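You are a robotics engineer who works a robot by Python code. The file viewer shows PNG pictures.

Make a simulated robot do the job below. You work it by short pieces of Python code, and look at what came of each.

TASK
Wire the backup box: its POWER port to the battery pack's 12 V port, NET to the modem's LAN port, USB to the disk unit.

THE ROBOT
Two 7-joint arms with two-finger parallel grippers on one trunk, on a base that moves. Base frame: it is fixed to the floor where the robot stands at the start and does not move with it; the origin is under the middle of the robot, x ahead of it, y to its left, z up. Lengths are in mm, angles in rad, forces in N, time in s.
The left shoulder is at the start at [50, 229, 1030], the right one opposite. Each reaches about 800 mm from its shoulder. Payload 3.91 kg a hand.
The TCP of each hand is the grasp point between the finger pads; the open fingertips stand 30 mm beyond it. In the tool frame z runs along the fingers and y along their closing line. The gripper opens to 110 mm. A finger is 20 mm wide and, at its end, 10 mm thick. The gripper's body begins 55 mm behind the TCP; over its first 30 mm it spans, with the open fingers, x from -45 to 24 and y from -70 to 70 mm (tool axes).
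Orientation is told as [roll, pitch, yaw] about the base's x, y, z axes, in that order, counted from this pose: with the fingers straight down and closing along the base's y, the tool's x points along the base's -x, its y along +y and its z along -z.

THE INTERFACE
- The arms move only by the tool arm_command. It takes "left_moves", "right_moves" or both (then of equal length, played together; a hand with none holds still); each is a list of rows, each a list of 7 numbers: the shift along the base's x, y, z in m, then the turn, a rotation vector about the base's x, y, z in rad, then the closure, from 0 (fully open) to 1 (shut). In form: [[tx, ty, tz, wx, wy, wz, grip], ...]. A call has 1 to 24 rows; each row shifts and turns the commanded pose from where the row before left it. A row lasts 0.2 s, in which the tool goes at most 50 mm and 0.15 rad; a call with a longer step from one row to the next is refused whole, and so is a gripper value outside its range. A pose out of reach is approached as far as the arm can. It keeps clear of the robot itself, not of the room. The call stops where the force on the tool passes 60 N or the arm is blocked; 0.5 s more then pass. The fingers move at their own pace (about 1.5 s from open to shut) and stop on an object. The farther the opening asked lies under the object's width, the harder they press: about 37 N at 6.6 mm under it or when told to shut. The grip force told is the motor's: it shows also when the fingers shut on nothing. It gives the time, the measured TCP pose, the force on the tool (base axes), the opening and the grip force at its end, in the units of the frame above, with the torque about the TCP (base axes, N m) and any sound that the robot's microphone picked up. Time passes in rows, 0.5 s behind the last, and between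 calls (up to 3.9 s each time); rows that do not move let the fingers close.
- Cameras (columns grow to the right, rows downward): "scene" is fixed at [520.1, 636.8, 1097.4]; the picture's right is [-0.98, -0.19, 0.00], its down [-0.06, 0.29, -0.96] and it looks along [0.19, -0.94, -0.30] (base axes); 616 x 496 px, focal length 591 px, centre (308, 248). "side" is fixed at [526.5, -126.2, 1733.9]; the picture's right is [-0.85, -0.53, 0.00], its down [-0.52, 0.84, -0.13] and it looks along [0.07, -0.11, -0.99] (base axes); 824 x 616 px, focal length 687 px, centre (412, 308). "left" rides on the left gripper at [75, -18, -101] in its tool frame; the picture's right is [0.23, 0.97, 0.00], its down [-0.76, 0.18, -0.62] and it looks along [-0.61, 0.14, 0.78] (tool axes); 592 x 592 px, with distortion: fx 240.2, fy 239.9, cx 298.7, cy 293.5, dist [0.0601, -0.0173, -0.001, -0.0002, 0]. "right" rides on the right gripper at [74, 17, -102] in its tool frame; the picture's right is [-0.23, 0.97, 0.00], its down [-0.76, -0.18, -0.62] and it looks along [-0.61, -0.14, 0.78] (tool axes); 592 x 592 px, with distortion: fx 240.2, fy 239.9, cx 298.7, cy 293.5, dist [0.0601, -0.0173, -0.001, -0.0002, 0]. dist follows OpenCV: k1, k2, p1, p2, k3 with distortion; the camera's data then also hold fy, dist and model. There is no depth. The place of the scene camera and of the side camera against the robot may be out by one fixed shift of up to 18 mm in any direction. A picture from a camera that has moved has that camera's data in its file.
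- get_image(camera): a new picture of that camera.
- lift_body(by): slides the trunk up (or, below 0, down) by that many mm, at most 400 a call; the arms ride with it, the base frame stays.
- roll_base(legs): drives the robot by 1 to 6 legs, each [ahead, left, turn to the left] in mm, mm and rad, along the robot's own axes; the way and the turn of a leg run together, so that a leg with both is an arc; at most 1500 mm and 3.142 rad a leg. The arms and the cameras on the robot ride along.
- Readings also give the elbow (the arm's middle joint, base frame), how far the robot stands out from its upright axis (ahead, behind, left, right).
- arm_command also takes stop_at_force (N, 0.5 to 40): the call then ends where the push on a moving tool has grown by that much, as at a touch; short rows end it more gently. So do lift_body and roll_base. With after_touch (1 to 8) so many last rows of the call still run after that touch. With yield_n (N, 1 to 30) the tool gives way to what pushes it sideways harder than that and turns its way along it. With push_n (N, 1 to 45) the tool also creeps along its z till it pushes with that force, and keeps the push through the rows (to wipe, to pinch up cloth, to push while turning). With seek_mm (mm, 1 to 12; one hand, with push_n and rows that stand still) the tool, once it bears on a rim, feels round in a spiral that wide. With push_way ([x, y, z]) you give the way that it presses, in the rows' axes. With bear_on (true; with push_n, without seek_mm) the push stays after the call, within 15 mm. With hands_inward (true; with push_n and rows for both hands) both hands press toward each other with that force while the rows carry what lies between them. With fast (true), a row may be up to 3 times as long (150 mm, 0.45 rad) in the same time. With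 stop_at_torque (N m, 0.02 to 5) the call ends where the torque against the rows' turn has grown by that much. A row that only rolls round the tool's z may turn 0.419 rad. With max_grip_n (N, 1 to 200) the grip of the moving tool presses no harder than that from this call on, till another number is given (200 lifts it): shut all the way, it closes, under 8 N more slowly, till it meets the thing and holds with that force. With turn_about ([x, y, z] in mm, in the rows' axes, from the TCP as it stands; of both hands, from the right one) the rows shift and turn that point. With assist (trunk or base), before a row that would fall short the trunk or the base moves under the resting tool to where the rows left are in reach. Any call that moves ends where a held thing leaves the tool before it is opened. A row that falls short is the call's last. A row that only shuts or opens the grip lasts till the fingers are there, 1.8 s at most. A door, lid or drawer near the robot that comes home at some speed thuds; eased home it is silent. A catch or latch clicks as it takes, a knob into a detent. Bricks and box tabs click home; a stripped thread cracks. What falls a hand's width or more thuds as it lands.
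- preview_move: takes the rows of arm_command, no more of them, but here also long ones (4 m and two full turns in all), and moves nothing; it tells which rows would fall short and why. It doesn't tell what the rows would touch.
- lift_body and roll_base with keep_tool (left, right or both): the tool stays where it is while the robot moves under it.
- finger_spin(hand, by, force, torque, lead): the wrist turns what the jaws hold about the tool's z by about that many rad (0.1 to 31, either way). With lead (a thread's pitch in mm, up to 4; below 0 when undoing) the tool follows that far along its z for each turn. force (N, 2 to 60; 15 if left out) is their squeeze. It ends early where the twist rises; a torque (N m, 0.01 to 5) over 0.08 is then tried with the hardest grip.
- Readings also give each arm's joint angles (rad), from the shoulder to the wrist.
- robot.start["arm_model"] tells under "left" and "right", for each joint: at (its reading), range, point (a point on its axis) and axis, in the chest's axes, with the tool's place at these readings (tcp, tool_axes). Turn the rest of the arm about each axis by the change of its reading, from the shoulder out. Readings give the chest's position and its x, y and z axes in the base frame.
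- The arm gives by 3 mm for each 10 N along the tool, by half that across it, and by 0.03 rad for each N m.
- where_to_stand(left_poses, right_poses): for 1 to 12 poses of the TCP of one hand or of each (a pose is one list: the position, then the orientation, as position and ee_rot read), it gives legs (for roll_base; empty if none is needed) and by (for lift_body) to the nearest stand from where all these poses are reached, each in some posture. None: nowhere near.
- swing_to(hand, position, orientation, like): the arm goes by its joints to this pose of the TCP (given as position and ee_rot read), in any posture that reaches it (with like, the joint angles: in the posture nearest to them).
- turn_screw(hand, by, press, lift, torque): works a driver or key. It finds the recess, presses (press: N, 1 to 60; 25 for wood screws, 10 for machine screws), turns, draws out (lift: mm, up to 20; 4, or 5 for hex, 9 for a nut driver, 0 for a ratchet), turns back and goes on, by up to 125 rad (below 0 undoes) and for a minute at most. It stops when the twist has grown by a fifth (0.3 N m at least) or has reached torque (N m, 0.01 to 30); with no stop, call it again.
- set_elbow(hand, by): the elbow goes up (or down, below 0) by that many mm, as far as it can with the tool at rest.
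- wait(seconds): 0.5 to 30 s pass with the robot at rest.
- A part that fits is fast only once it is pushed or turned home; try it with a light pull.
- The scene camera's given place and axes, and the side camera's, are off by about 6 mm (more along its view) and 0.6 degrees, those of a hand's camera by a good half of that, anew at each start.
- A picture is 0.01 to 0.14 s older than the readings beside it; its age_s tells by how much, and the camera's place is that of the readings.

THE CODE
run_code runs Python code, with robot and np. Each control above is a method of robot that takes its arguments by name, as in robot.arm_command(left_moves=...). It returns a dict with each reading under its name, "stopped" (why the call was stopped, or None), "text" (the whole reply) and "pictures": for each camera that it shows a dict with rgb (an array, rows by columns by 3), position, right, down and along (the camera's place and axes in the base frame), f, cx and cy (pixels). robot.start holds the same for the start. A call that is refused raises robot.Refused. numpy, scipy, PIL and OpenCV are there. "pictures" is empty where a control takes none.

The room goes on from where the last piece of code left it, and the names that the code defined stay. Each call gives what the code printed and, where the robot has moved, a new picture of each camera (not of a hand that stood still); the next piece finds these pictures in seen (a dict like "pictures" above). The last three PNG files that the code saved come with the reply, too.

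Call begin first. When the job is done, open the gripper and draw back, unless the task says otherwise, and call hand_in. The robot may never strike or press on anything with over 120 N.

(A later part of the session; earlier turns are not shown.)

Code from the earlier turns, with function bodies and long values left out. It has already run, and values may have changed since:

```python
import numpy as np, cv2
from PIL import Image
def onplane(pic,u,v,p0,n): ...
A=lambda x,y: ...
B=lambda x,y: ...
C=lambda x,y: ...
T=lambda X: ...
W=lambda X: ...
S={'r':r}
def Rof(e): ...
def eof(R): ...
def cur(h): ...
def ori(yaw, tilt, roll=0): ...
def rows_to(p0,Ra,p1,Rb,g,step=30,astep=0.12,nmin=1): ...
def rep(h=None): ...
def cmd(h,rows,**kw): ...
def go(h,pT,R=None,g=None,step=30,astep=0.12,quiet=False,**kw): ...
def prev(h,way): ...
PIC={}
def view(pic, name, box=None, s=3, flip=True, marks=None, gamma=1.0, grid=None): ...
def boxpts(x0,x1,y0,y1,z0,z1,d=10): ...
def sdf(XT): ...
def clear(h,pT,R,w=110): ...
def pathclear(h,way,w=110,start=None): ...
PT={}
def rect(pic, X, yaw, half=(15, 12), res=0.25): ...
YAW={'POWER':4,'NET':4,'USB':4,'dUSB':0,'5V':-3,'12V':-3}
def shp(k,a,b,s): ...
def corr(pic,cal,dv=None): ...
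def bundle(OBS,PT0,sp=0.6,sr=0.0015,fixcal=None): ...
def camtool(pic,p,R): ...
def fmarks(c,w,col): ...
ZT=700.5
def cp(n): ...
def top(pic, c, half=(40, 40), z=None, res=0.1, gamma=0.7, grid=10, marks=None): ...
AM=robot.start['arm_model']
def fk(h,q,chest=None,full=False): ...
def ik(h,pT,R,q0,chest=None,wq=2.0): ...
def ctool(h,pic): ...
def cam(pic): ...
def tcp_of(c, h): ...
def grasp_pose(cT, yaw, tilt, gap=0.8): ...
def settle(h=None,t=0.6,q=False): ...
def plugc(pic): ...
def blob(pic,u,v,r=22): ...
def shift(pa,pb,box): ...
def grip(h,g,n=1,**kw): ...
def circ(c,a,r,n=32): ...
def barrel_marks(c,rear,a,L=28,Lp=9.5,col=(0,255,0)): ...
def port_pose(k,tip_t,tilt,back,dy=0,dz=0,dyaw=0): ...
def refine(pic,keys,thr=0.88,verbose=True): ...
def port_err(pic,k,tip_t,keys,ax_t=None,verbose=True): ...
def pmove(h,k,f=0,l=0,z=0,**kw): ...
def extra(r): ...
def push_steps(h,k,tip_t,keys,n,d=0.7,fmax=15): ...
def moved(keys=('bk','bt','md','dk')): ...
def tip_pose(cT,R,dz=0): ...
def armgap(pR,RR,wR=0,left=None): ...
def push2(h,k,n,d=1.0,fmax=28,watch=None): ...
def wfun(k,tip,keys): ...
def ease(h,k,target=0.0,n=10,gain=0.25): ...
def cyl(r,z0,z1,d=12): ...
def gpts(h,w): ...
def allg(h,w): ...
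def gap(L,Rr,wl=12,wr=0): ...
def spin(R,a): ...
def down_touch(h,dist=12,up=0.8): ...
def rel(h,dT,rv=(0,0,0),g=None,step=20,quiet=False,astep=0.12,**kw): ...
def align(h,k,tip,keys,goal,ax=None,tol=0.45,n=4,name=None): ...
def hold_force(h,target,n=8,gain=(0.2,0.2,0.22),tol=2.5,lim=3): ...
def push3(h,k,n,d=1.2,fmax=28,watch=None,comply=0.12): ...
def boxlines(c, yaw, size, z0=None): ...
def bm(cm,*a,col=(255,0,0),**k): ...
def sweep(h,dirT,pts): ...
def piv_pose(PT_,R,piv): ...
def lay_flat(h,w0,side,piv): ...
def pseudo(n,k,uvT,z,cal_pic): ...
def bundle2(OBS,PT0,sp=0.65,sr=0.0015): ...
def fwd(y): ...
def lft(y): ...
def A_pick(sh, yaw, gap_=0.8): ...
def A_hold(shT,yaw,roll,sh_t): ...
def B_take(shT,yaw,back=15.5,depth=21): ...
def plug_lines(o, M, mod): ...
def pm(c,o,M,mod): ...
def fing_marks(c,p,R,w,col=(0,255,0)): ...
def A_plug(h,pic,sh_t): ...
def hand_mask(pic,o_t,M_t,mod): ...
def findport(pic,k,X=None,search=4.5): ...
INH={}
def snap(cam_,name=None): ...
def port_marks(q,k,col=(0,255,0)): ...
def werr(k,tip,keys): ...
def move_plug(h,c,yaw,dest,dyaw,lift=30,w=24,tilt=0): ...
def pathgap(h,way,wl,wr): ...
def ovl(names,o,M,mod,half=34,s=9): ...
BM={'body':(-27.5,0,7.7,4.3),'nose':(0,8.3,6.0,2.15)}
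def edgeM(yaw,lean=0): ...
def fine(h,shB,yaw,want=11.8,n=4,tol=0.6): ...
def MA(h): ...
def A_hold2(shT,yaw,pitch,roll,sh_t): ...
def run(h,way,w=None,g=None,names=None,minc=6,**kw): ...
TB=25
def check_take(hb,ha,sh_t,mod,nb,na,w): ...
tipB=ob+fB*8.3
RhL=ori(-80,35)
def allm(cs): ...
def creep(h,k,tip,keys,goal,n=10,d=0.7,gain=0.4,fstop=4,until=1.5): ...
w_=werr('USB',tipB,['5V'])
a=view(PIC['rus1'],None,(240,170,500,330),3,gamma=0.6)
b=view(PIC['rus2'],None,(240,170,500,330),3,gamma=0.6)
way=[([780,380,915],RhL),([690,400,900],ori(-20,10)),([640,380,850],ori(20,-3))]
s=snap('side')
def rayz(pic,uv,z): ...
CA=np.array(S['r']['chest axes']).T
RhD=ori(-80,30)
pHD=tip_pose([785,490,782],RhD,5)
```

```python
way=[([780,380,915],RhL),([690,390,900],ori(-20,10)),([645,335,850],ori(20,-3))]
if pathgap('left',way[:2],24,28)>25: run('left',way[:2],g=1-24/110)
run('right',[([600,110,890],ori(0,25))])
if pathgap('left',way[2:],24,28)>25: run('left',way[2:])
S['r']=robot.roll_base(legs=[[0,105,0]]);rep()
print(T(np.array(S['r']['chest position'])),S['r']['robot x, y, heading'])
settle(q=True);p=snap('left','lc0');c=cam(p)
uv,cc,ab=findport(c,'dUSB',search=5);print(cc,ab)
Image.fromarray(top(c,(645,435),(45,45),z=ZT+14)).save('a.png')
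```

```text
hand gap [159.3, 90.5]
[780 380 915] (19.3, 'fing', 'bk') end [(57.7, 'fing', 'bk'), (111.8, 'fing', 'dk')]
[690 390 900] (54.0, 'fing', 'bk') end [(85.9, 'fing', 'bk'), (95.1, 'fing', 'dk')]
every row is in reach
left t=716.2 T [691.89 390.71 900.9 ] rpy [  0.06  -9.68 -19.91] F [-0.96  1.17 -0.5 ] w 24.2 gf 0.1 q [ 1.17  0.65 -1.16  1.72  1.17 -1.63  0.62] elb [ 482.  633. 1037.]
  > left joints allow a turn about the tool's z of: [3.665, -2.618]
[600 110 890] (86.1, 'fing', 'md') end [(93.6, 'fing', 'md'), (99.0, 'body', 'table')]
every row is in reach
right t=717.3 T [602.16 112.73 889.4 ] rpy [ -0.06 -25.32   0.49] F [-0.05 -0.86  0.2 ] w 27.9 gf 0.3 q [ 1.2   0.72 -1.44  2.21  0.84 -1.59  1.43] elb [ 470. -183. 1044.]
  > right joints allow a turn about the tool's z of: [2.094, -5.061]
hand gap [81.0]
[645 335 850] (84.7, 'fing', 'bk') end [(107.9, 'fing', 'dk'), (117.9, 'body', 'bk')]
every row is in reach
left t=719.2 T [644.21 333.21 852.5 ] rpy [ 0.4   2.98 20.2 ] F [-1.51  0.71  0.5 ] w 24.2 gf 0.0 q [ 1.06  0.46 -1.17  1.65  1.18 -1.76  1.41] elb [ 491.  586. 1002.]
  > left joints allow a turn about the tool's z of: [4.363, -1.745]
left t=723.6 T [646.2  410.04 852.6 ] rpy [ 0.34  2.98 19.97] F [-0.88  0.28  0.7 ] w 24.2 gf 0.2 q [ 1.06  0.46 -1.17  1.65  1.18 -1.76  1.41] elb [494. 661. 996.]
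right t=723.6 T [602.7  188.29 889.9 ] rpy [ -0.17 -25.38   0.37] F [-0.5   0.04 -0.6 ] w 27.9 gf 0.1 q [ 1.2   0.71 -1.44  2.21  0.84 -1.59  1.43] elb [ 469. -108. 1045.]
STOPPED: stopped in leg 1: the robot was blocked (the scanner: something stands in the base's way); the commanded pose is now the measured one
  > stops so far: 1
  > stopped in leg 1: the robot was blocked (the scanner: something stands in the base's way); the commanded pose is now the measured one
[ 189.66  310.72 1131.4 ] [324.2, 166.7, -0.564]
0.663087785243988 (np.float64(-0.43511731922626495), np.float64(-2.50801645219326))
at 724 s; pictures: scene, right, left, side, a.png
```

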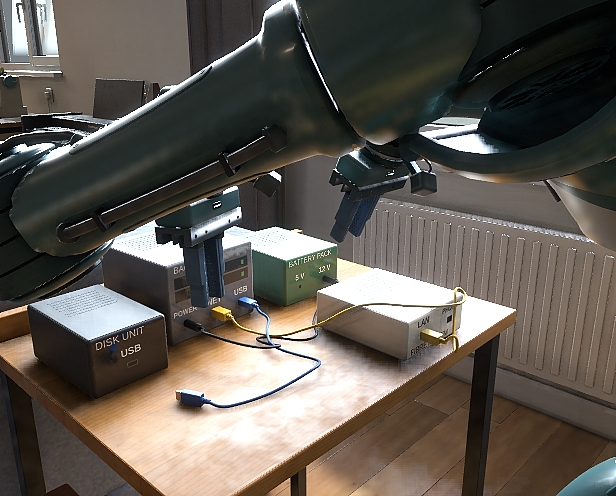

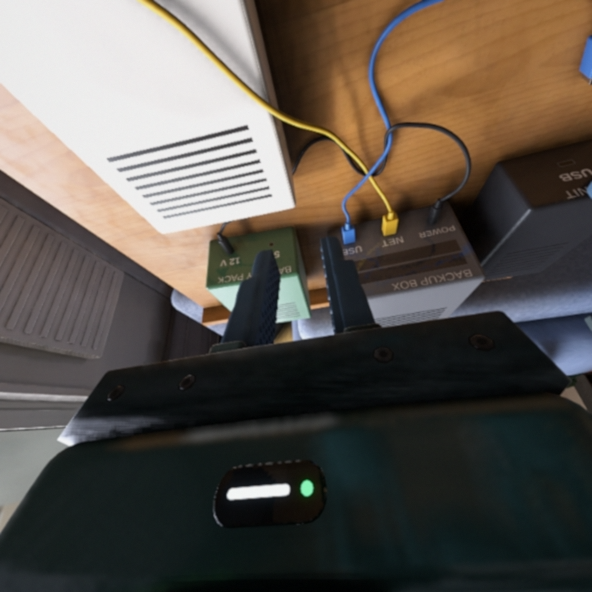

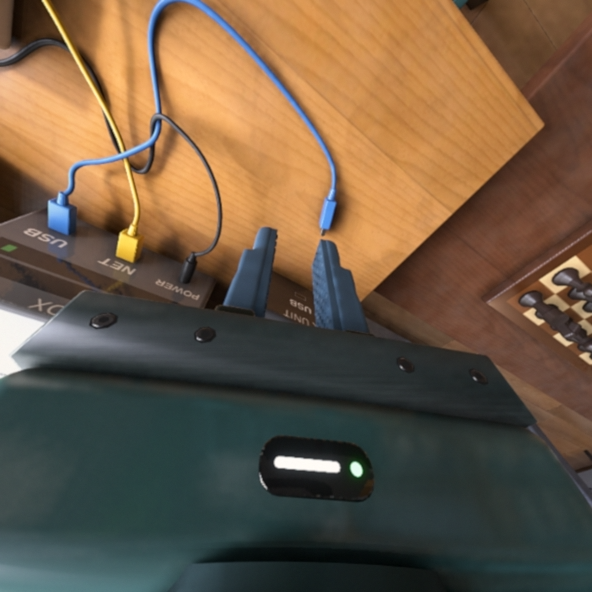

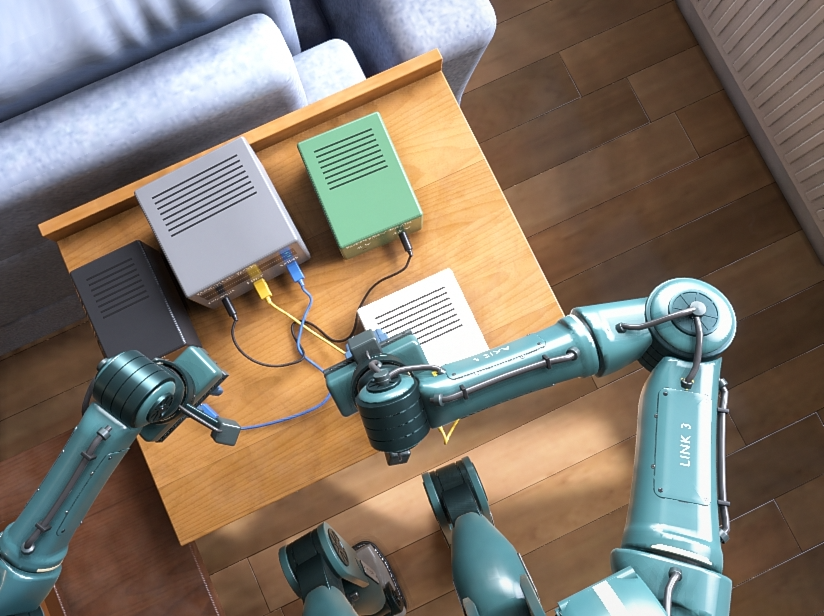

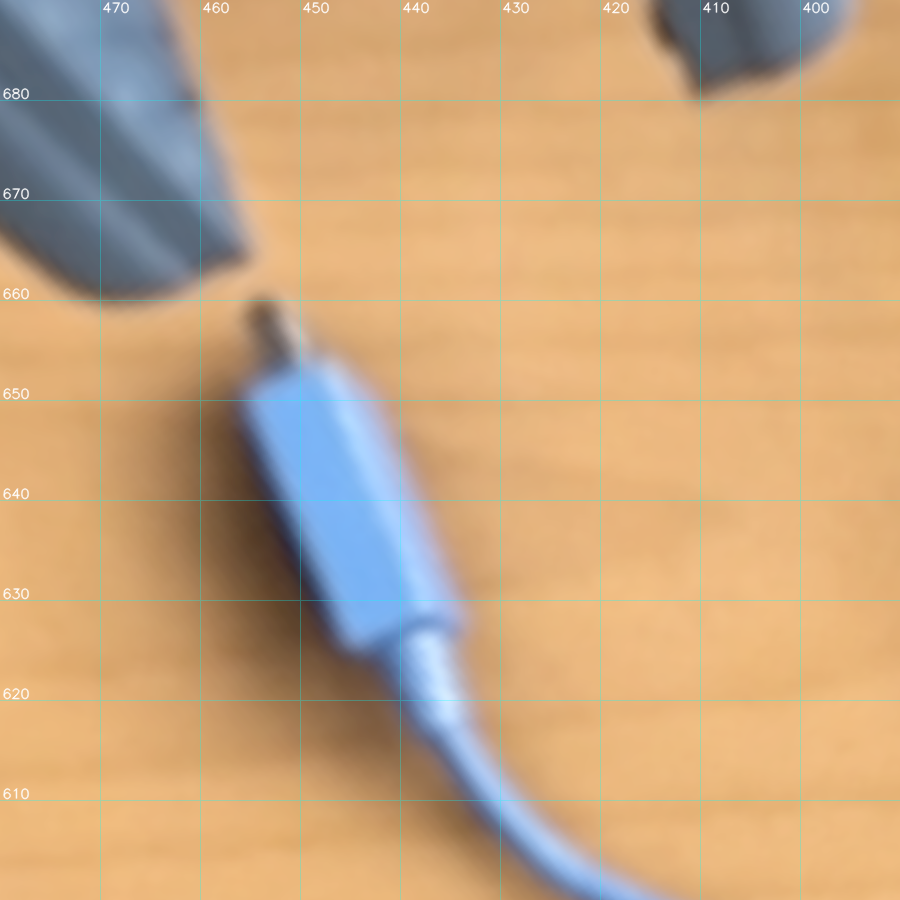

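```python
print(np.array(AM['right']['range']).round(2).tolist())
x=port_pose('dUSB',tipB,TB,-9);prev('right',[([600,330,870],ori(0,25)),port_pose('dUSB',tipB,TB,40,0,40),x])
for (u,v,yw,tl) in [(805,480,-90,35),(810,485,-90,30),(800,490,-95,35),(815,480,-85,35)]:
    R=ori(yw,tl);pp=tip_pose([u,v,782],R,6);print((u,v,yw,tl),gap((pp,R),x,0,15),ik('left',pp,R,np.array([1.18,0.3,-1.0,0.7,1.58,-1.28,-1.19])),clear('left',pp,R,0))
shB=(652.4,451.0);ywB=22.5;TA=-3
pA,RA=A_pick(shB,ywB);print(clear('left',pA,RA,24),sorted([(round(float(d.min()),1),n,k) for n,pp in gpts('left',24).items() for k,d in sdf(np.array(pA)+T(pp@RA.T)).items() if k!='table'])[:2])
run('left',[(pA+[0,0,50],RA),(pA+[0,0,20],RA)],step=15)
settle('left');p=snap('left','lc1');c=cam(p)
o=W([*shB,ZT+7.9]);M=edgeM(ywB,8)
a=view(p,None,(250,170,350,290),7,gamma=0.7,marks=pm(c,o,M,BM))
b=top(c,shB,(42,35),z=ZT+14)
Image.fromarray(np.hstack([a,b])).save('a.png')
```

```text
[[-1.15, 2.97], [-0.4, 2.57], [-2.57, 2.57], [0.03, 2.51], [-2.86, 2.86], [-2.01, 2.01], [-3.0, 3.0]]
right hand would fall short: row 2, 3 (row 2: the arm would meet the other arm; short by 141.0 mm and 0.0 rad; the last pose is in reach with the trunk moved by -300.0 mm; with assist the robot looks for a place from which the rows are in reach)
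(805, 480, -90, 35) 36.3 (array([ 1.13,  0.4 , -1.05,  0.65,  1.67, -1.36, -1.5 ]), 0.0) [(0.3, 'fing', 'dk'), (66.9, 'body', 'dk'), (81.8, 'fing', 'table')]
(810, 485, -90, 30) 39.9 (array([ 1.17,  0.38, -1.1 ,  0.63,  1.63, -1.36, -1.46]), 0.0) [(1.0, 'fing', 'dk'), (72.2, 'body', 'dk'), (82.5, 'fing', 'table')]
(800, 490, -95, 35) 45.6 (array([ 1.16,  0.37, -1.07,  0.55,  1.7 , -1.43, -1.63]), 0.0) [(0.3, 'fing', 'dk'), (68.3, 'body', 'dk'), (81.8, 'fing', 'table')]
(815, 480, -85, 35) 39.9 (array([ 1.12,  0.4 , -1.02,  0.66,  1.65, -1.32, -1.42]), 0.0) [(0.3, 'fing', 'dk'), (64.7, 'body', 'dk'), (81.8, 'fing', 'table')]
[(0.8, 'fing', 'table'), (16.6, 'body', 'dk'), (38.7, 'fing', 'dk')] [(16.6, 'body', 'dk'), (38.7, 'fing', 'dk')]
[665.11 456.26 781.78] (41.1, 'fing', 'dk') end [(41.1, 'fing', 'dk'), (50.8, 'fing', 'table')]
[665.11 456.26 751.78] (20.8, 'fing', 'table') end [(20.8, 'fing', 'table'), (28.5, 'body', 'dk')]
every row is in reach
left t=726.9 T [665.16 454.43 750.4 ] rpy [ 0.    3.09 22.78] F [-0.13  1.34  0.  ] w 24.2 gf 0.2 q [ 0.92  0.51 -1.2   1.46  1.06 -1.53  1.25] elb [468. 674. 970.]
  > left joints allow a turn about the tool's z of: [4.363, -2.443]
  > stops so far: 1
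left t=727.5 T [665.26 454.85 750.2 ] rpy [-0.11  3.04 22.83] F [-0.89 -0.08  0.6 ] w 24.2 gf 0.0 q [ 0.92  0.51 -1.2   1.46  1.06 -1.53  1.25] elb [468. 674. 970.]
  > stops so far: 1
at 727 s; pictures: scene, left, side, a.png
```

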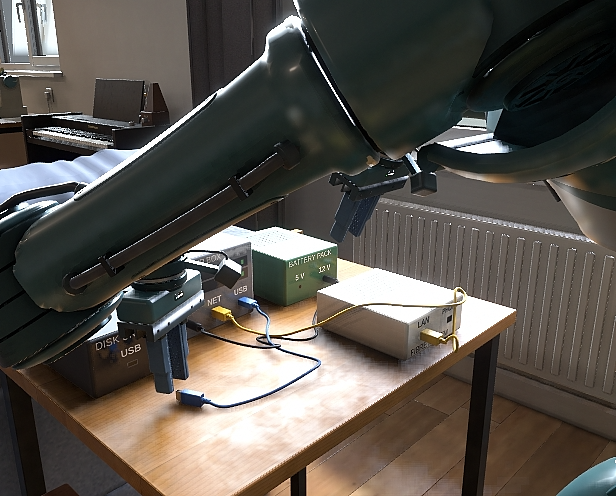

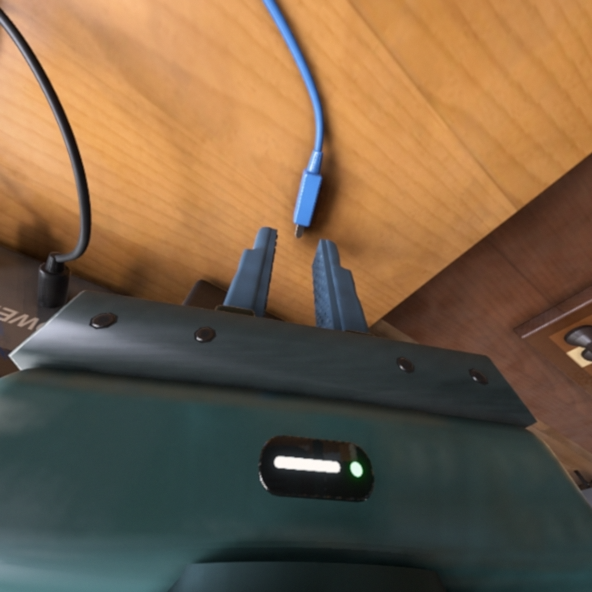

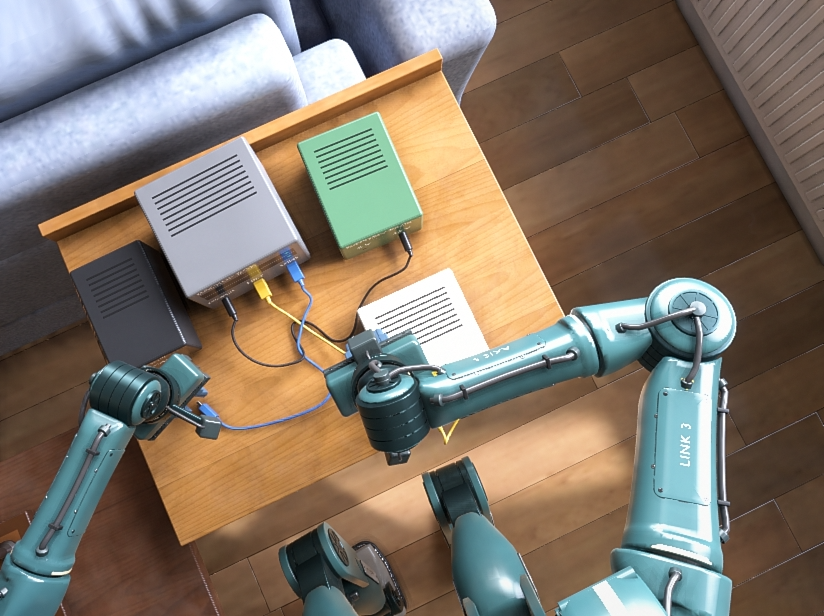

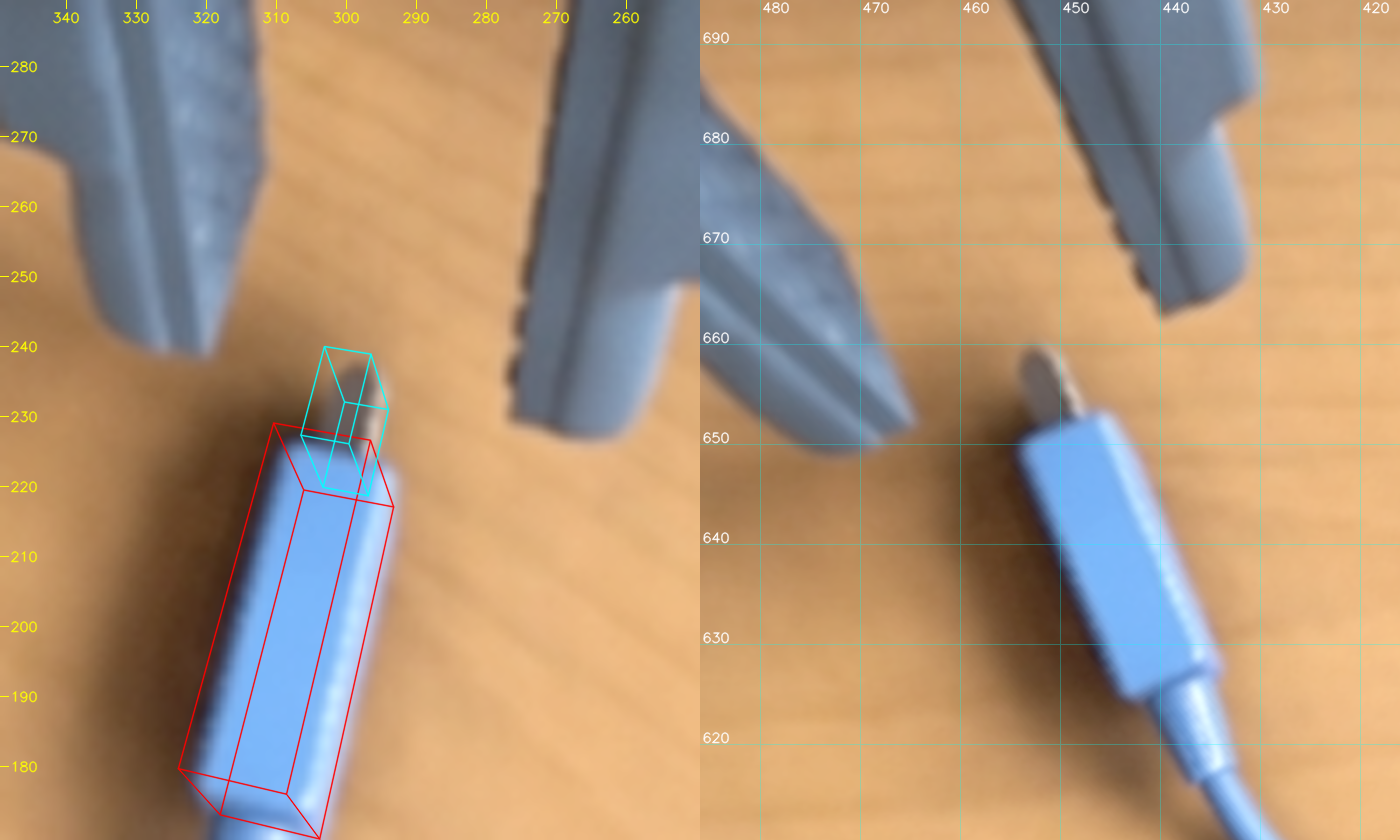

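```python
shB=(651.3,449.8)
pA,RA=A_pick(shB,ywB)
run('left',[(pA+[0,0,6],RA)],step=8)
fine('left',shB,ywB,n=2)
down_touch('left',dist=12,up=1.0)
fine('left',shB,ywB,n=3,tol=0.8)
settle('left');p=snap('left','lc2');c=cam(p)
o=W([*shB,ZT+7.8]);M=edgeM(ywB,1)
pg,Rg=tcp_of(c,'left');print('sh in tool',Rg.T@(o-pg))
a=view(p,None,(250,170,350,290),7,gamma=0.7,marks=pm(c,o,M,BM))
b=top(c,shB,(42,35),z=ZT+14)
Image.fromarray(np.hstack([a,b])).save('a.png')
```

```text
[664.01 455.06 737.78] (6.8, 'fing', 'table') end [(6.8, 'fing', 'table'), (20.1, 'body', 'dk')]
every row is in reach
left t=728.3 T [663.24 457.13 740.2 ] rpy [ 0.    3.04 22.2 ] F [-0.7 -0.2  0. ] w 24.2 gf 0.1 q [ 0.9   0.51 -1.21  1.44  1.05 -1.51  1.24] elb [463. 676. 961.]
  > left joints allow a turn about the tool's z of: [4.363, -2.443]
  > stops so far: 1
  fine [1.11 2.33]
['stops so far: 1']
  fine [0.64 0.48]
['stops so far: 1']
touch z 730.7 True
  fine [ 0.32 -0.08]
left t=733.8 T [664.67 454.84 730.9 ] rpy [-0.11  3.04 22.32] F [0.73 0.34 0.2 ] w 24.2 gf 0.2 q [ 0.89  0.5  -1.21  1.42  1.04 -1.5   1.23] elb [464. 670. 960.]
  > stops so far: 1
sh in tool [12.43  0.12 23.5 ]
at 734 s; pictures: scene, left, side, a.png
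```

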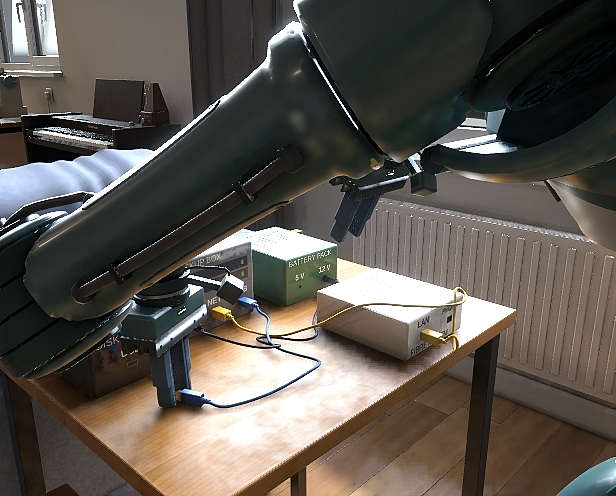

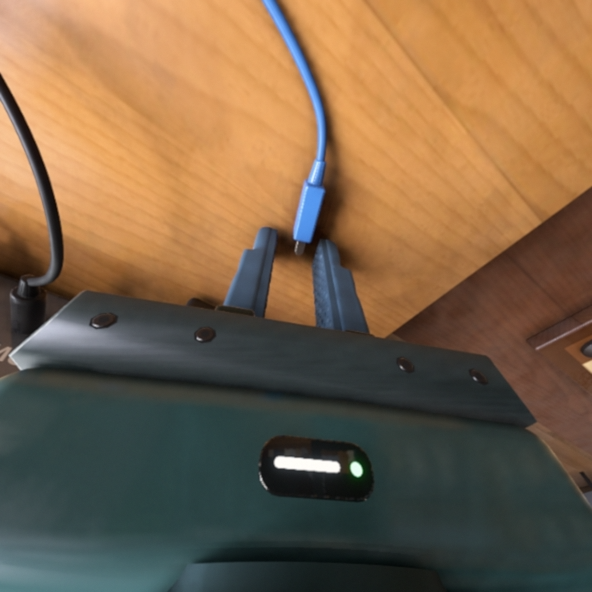

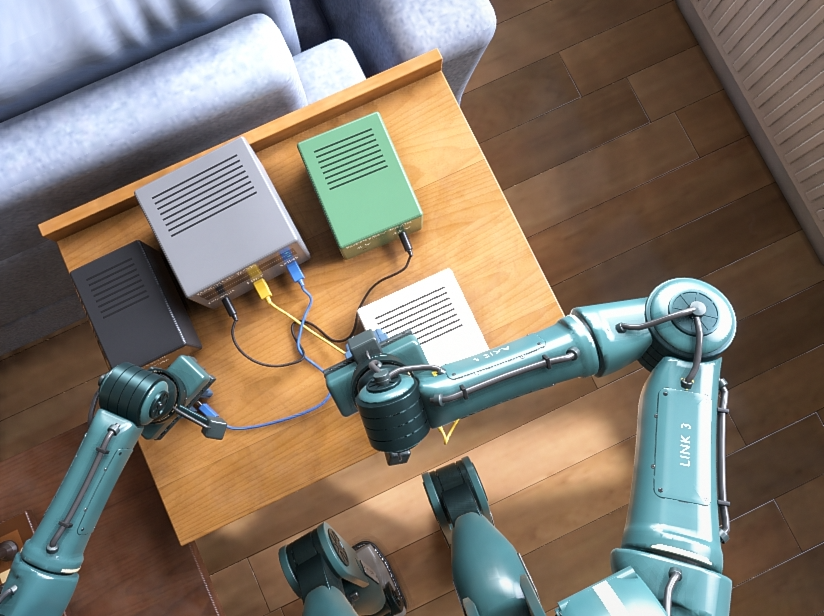

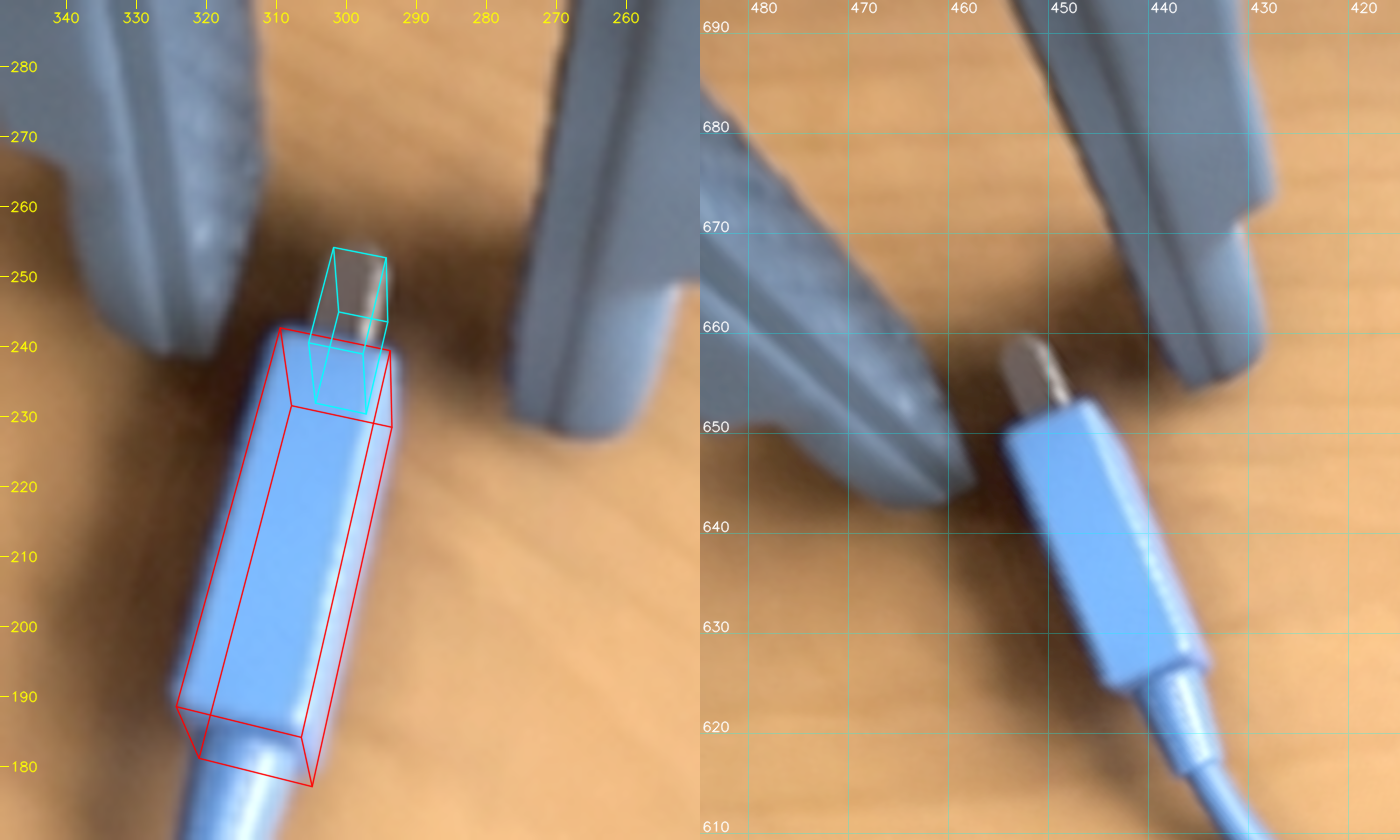

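```python
_extra=extra
def extra(r): return [x for x in _extra(r) if 'stops so far: 1' not in x]
grip('left',1-11/110);grip('left',1.0,max_grip_n=35)
settle('left');p=snap('left','lc3');c=cam(p)
fA=np.array([-np.cos(np.radians(3.0)),0,-np.sin(np.radians(3.0))])
sh_tA=np.array([12.2,-0.6,23.8])
o,M=A_plug('left',p,sh_tA)
a=view(p,None,(250,170,350,290),7,gamma=0.7,marks=pm(c,o,M,BM))
rel('left',[0,0,25],step=8)
settle('left');p=snap('left','lc4');c=cam(p);o,M=A_plug('left',p,sh_tA)
b=view(p,None,(250,170,350,290),7,gamma=0.7,marks=pm(c,o,M,BM))
Image.fromarray(np.hstack([a,b])).save('a.png')
```

```text
left t=734.4 T [664.56 454.64 730.9 ] rpy [-0.    2.64 22.49] F [-0.46  0.54  0.4 ] w 10.8 gf 0.0 q [ 0.89  0.5  -1.21  1.42  1.03 -1.5   1.24] elb [464. 670. 960.]
  > left joints allow a turn about the tool's z of: [4.363, -2.443]
  > stops so far: 1
left t=735.0 T [664.64 454.7  730.9 ] rpy [-0.    2.64 22.49] F [0.04 0.5  0.3 ] w 3.4 gf 37.1 q [ 0.89  0.5  -1.21  1.42  1.03 -1.5   1.24] elb [464. 670. 960.]
  > left joints allow a turn about the tool's z of: [4.363, -2.443]
  > stops so far: 1
left t=735.6 T [664.56 454.64 730.9 ] rpy [-0.    2.64 22.49] F [ 0.28 -0.06  0.3 ] w 3.4 gf 36.6 q [ 0.89  0.5  -1.21  1.42  1.03 -1.5   1.24] elb [464. 670. 960.]
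  > stops so far: 1
left t=736.9 T [662.59 454.01 756.  ] rpy [-0.    2.64 22.49] F [-0.45 -0.04  0.5 ] w 3.4 gf 36.6 q [ 0.92  0.52 -1.19  1.48  1.06 -1.55  1.26] elb [465. 677. 967.]
  > left joints allow a turn about the tool's z of: [4.363, -2.443]
  > stops so far: 1
left t=737.5 T [662.63 454.15 756.  ] rpy [-0.    2.64 22.49] F [0.14 0.91 0.1 ] w 3.4 gf 36.9 q [ 0.92  0.52 -1.19  1.48  1.06 -1.55  1.26] elb [465. 677. 967.]
  > stops so far: 1
at 737 s; pictures: scene, left, side, a.png
```

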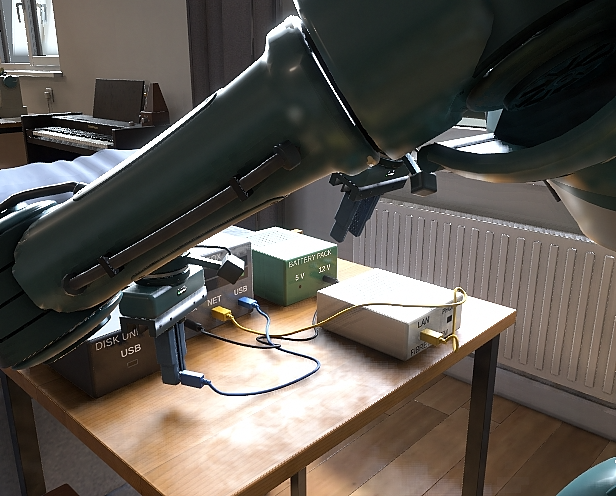

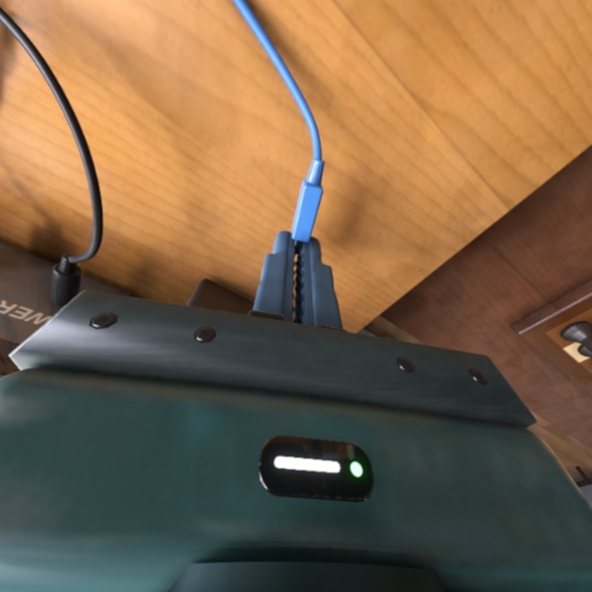

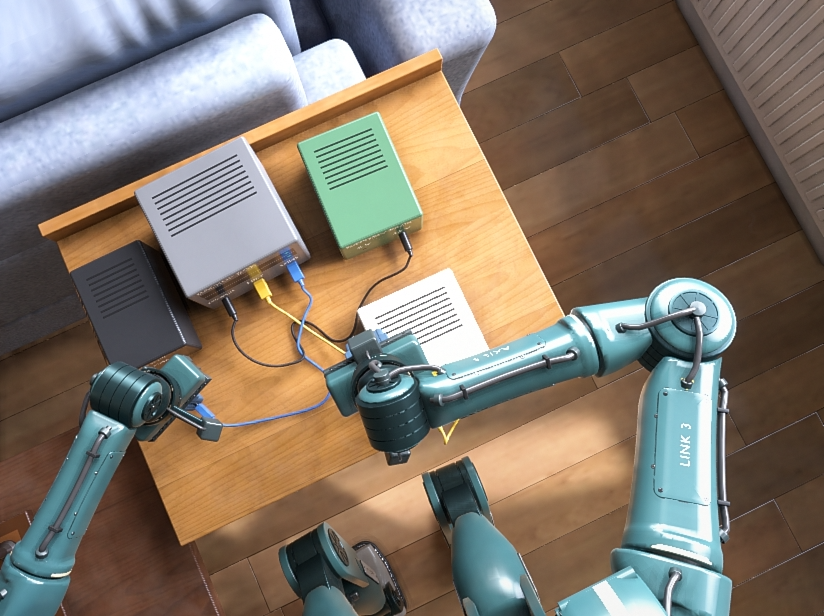

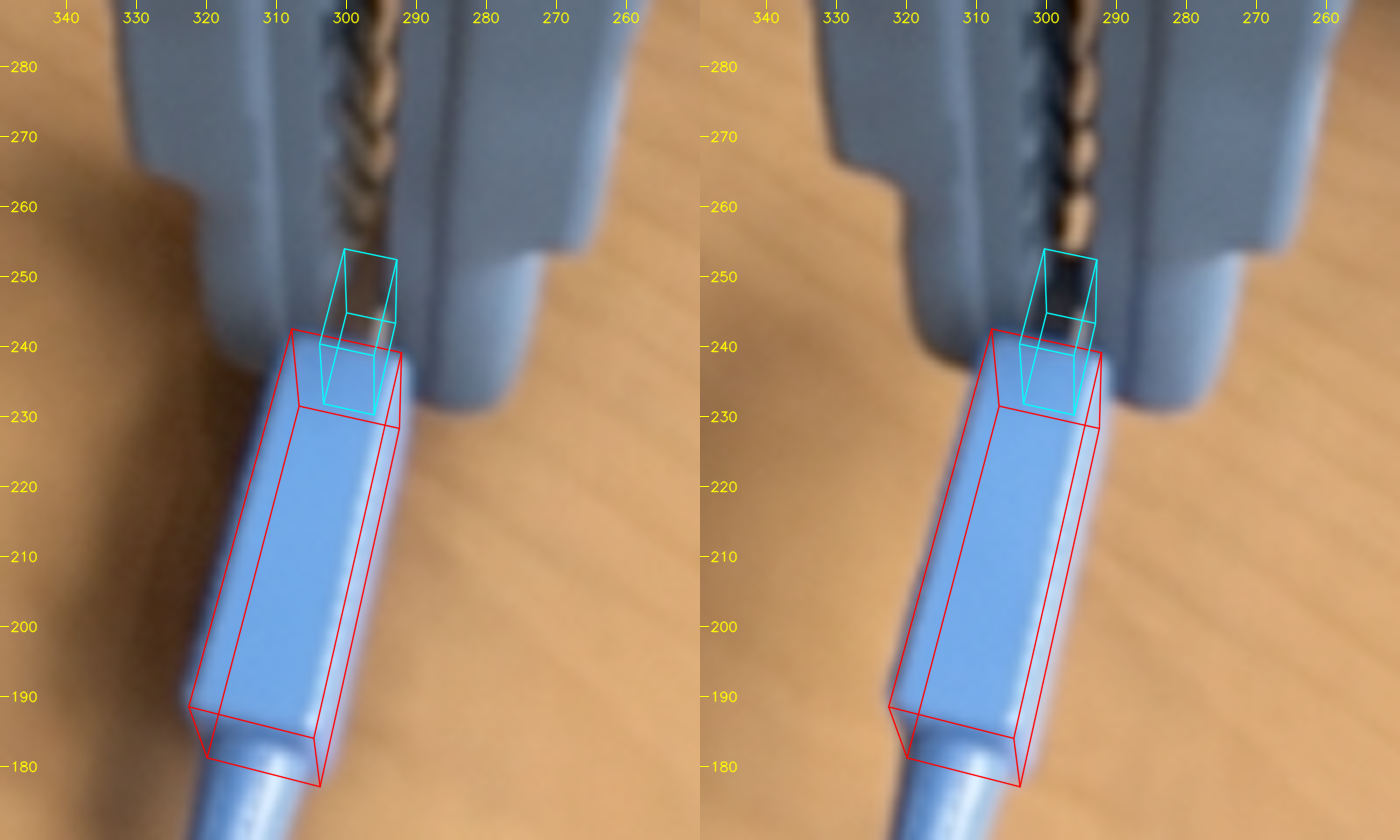

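```python
H=np.array([635,400,830.])
way=[A_hold([642,430,785],12,0,sh_tA),A_hold(H,0,0,sh_tA)]+[A_hold(H,0,-r,sh_tA) for r in (30,60,90)]
ok=pathgap('left',way,4,28)>25 and run('left',way,step=15,astep=0.1,names=[None,'lc5',None,None,'lc6'])
if ok:
    settle('left');pa=snap('left','lc7');o,M=A_plug('left',pa,sh_tA);print(T(o),T(M[:,0]),T(M[:,1]))
    Bp,BR=B_take(T(o),0,back=17.0,depth=21)
    way=[(Bp+[-25,-100,70],BR),(Bp+[-22,-35,70],BR),(Bp+[-15,0,33],BR),(Bp+[-4,0,8],BR),(Bp,BR)]
    g=pathgap('right',way,4,30);prev('right',way)
    if g>5: run('right',way[:3],w=30,g=1-30/110)
    settle(q=True);ob,Mb=check_take('right','left',sh_tA,BM,'rc8','lc8',30)
```

```text
hand gap [115.2, 76.7, 76.7, 125.1, 175.2]
[655.01 433.38 808.13] (25.1, 'fing', 'table') end [(62.1, 'fing', 'dk'), (77.1, 'fing', 'table')]
[648.43 400.6  853.13] (62.1, 'fing', 'dk') end [(82.1, 'fing', 'dk'), (121.5, 'fing', 'bk')]
[648.43 412.08 849.73] (80.1, 'fing', 'dk') end [(80.1, 'fing', 'dk'), (95.2, 'body', 'dk')]
[648.43 420.33 841.04] (58.5, 'body', 'dk') end [(58.5, 'body', 'dk'), (80.3, 'fing', 'dk')]
[648.43 423.13 829.4 ] (36.8, 'body', 'dk') end [(36.8, 'body', 'dk'), (58.9, 'body', 'table')]
every row is in reach
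left t=744.7 T [646.59 422.07 829.4 ] rpy [-90.18   0.    -3.07] F [ 0.38 -0.23 -0.7 ] w 3.4 gf 37.6 q [ 0.41  0.48 -0.49  1.24  2.2  -1.37 -0.13] elb [366. 675. 883.]
  > left joints allow a turn about the tool's z of: [2.967, -3.316]
  > stops so far: 1
left t=745.3 T [646.5  422.02 829.7 ] rpy [-90.07   0.    -3.07] F [0.55 0.82 0.5 ] w 3.4 gf 36.7 q [ 0.41  0.48 -0.49  1.24  2.2  -1.37 -0.13] elb [368. 673. 880.]
  > stops so far: 1
[633.   399.56 829.8 ] [ 1. -0. -0.] [-0. -1.  0.]
hand gap [92.3, 61.0, 23.6, 10.1, 6.2]
every row is in reach
[582.13 299.56 918.83] (93.6, 'fing', 'md') end [(99.0, 'body', 'table'), (99.0, 'cam', 'table')]
[585.13 364.56 918.83] (99.0, 'body', 'table') end [(99.0, 'body', 'table'), (99.0, 'cam', 'table')]
[592.13 399.56 881.83] (99.0, 'body', 'table') end [(99.0, 'body', 'table'), (99.0, 'cam', 'table')]
every row is in reach
right t=748.4 T [593.29 399.62 883.2 ] rpy [ -0.17 -24.47   0.43] F [ 0.69 -0.16 -0.6 ] w 29.5 gf 0.1 q [ 1.23  0.   -1.5   1.72  0.82 -1.72  1.62] elb [ 531.  101. 1032.]
  > right joints allow a turn about the tool's z of: [2.094, -4.887]
  > stops so far: 1
shoulder in B [-14.05   0.19  65.31] fwd [-0.91 -0.01  0.41] wide [ 0.01 -1.   -0.  ]
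at 749 s; pictures: scene, right, left, side, a.png
```

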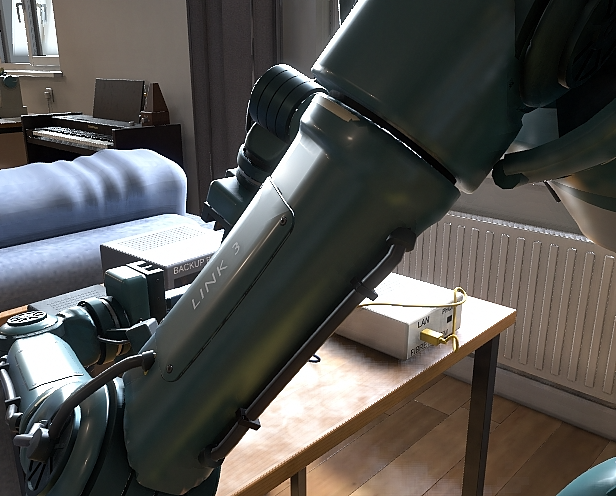

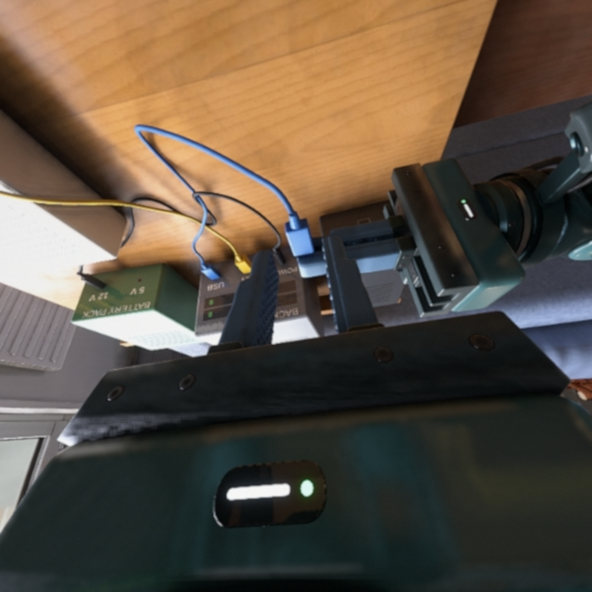

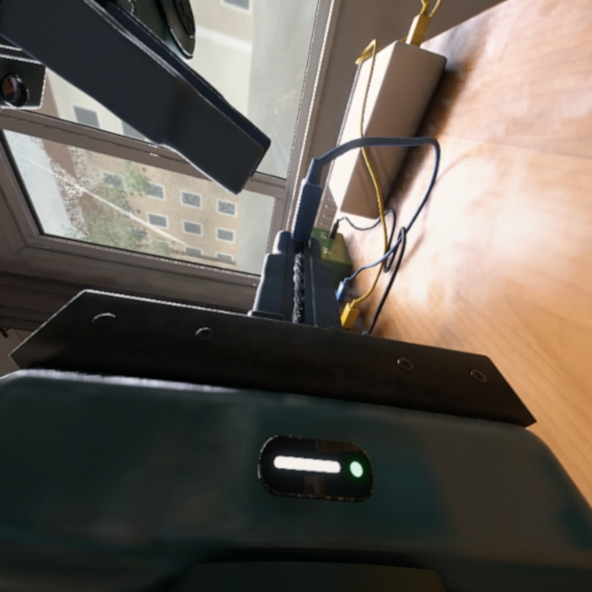

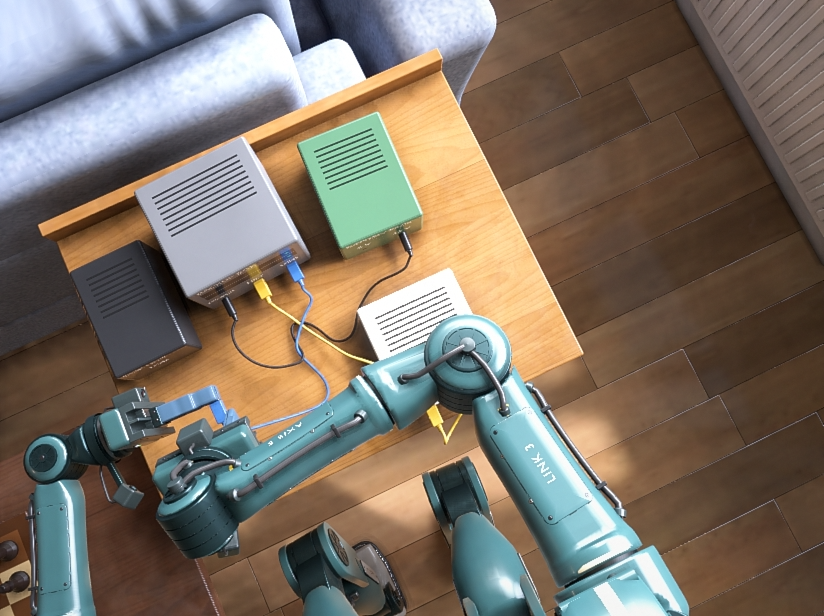

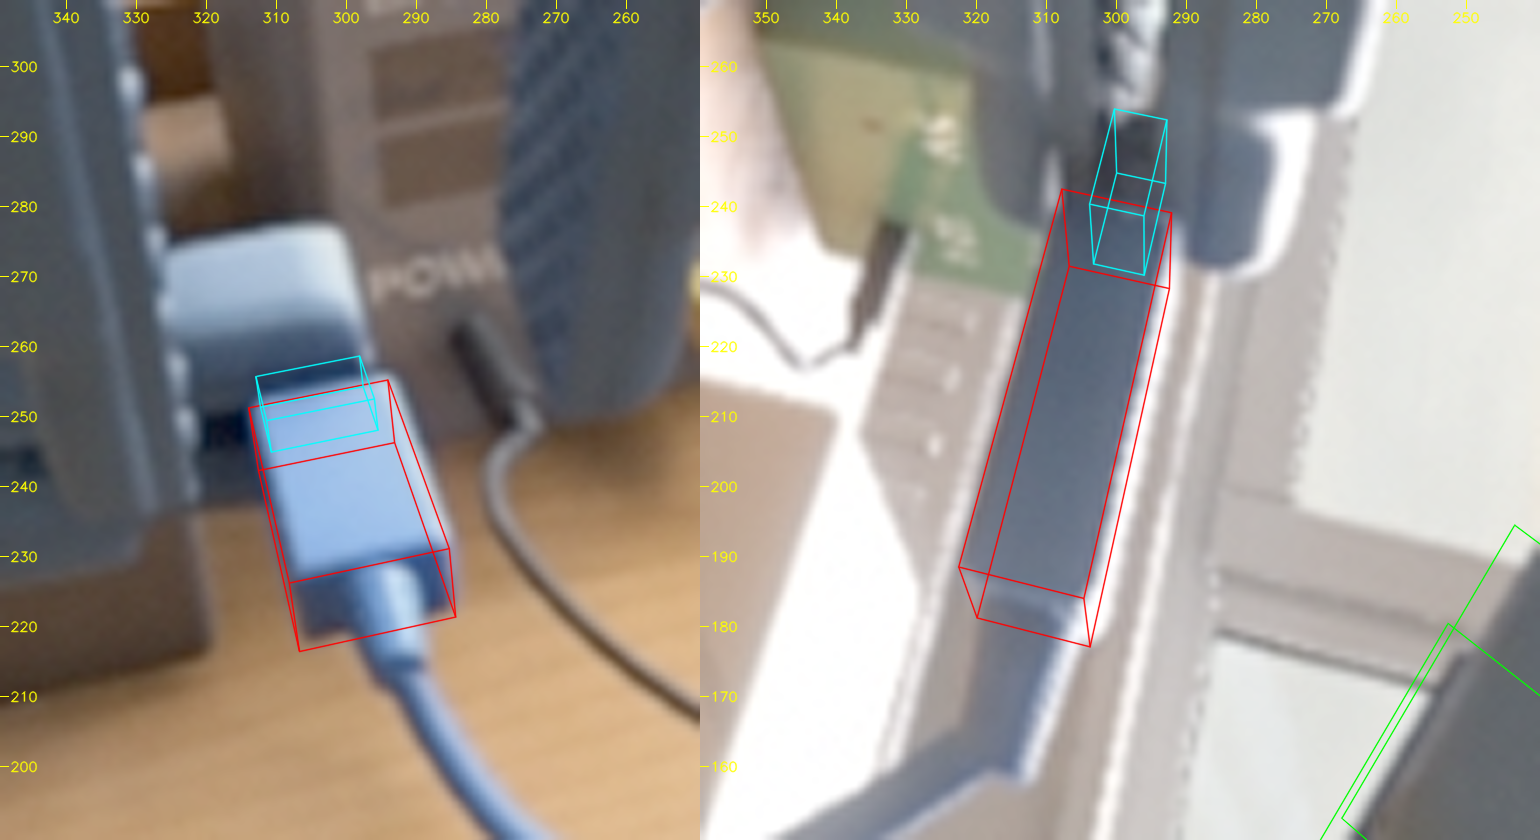

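```python
d=np.array([0,-0.3,0])
run('right',[(Bp+[-5,0,8]+d,BR),(Bp+[-0.5,0,0]+d,BR)],w=30,step=8)
settle(q=True);rep('left');ob,Mb=check_take('right','left',sh_tA,BM,'rc9','lc9',30)
```

```text
[602.13 399.26 856.83] (99.0, 'body', 'table') end [(99.0, 'body', 'table'), (99.0, 'cam', 'table')]
[606.63 399.26 848.83] (99.0, 'body', 'table') end [(99.0, 'body', 'table'), (99.0, 'cam', 'table')]
every row is in reach
right t=750.8 T [605.72 397.83 845.9 ] rpy [ -0.   -25.15  -0.03] F [ 0.37 -0.59 -0.1 ] w 29.5 gf 0.1 q [ 1.18  0.01 -1.55  1.66  0.74 -1.64  1.61] elb [ 530.   99. 1014.]
  > right joints allow a turn about the tool's z of: [2.094, -4.887]
  > stops so far: 1
left t=751.4 T [646.65 422.35 829.6 ] rpy [-90.07   0.    -3.07] F [ 0.16 -0.25  0.2 ] w 3.4 gf 36.9 q [ 0.42  0.5  -0.52  1.24  2.22 -1.36 -0.13] elb [367. 678. 883.]
  > stops so far: 1
shoulder in B [-17.49   1.48  26.6 ] fwd [-0.91  0.    0.43] wide [-0. -1. -0.]
at 751 s; pictures: scene, right, side, a.png
```

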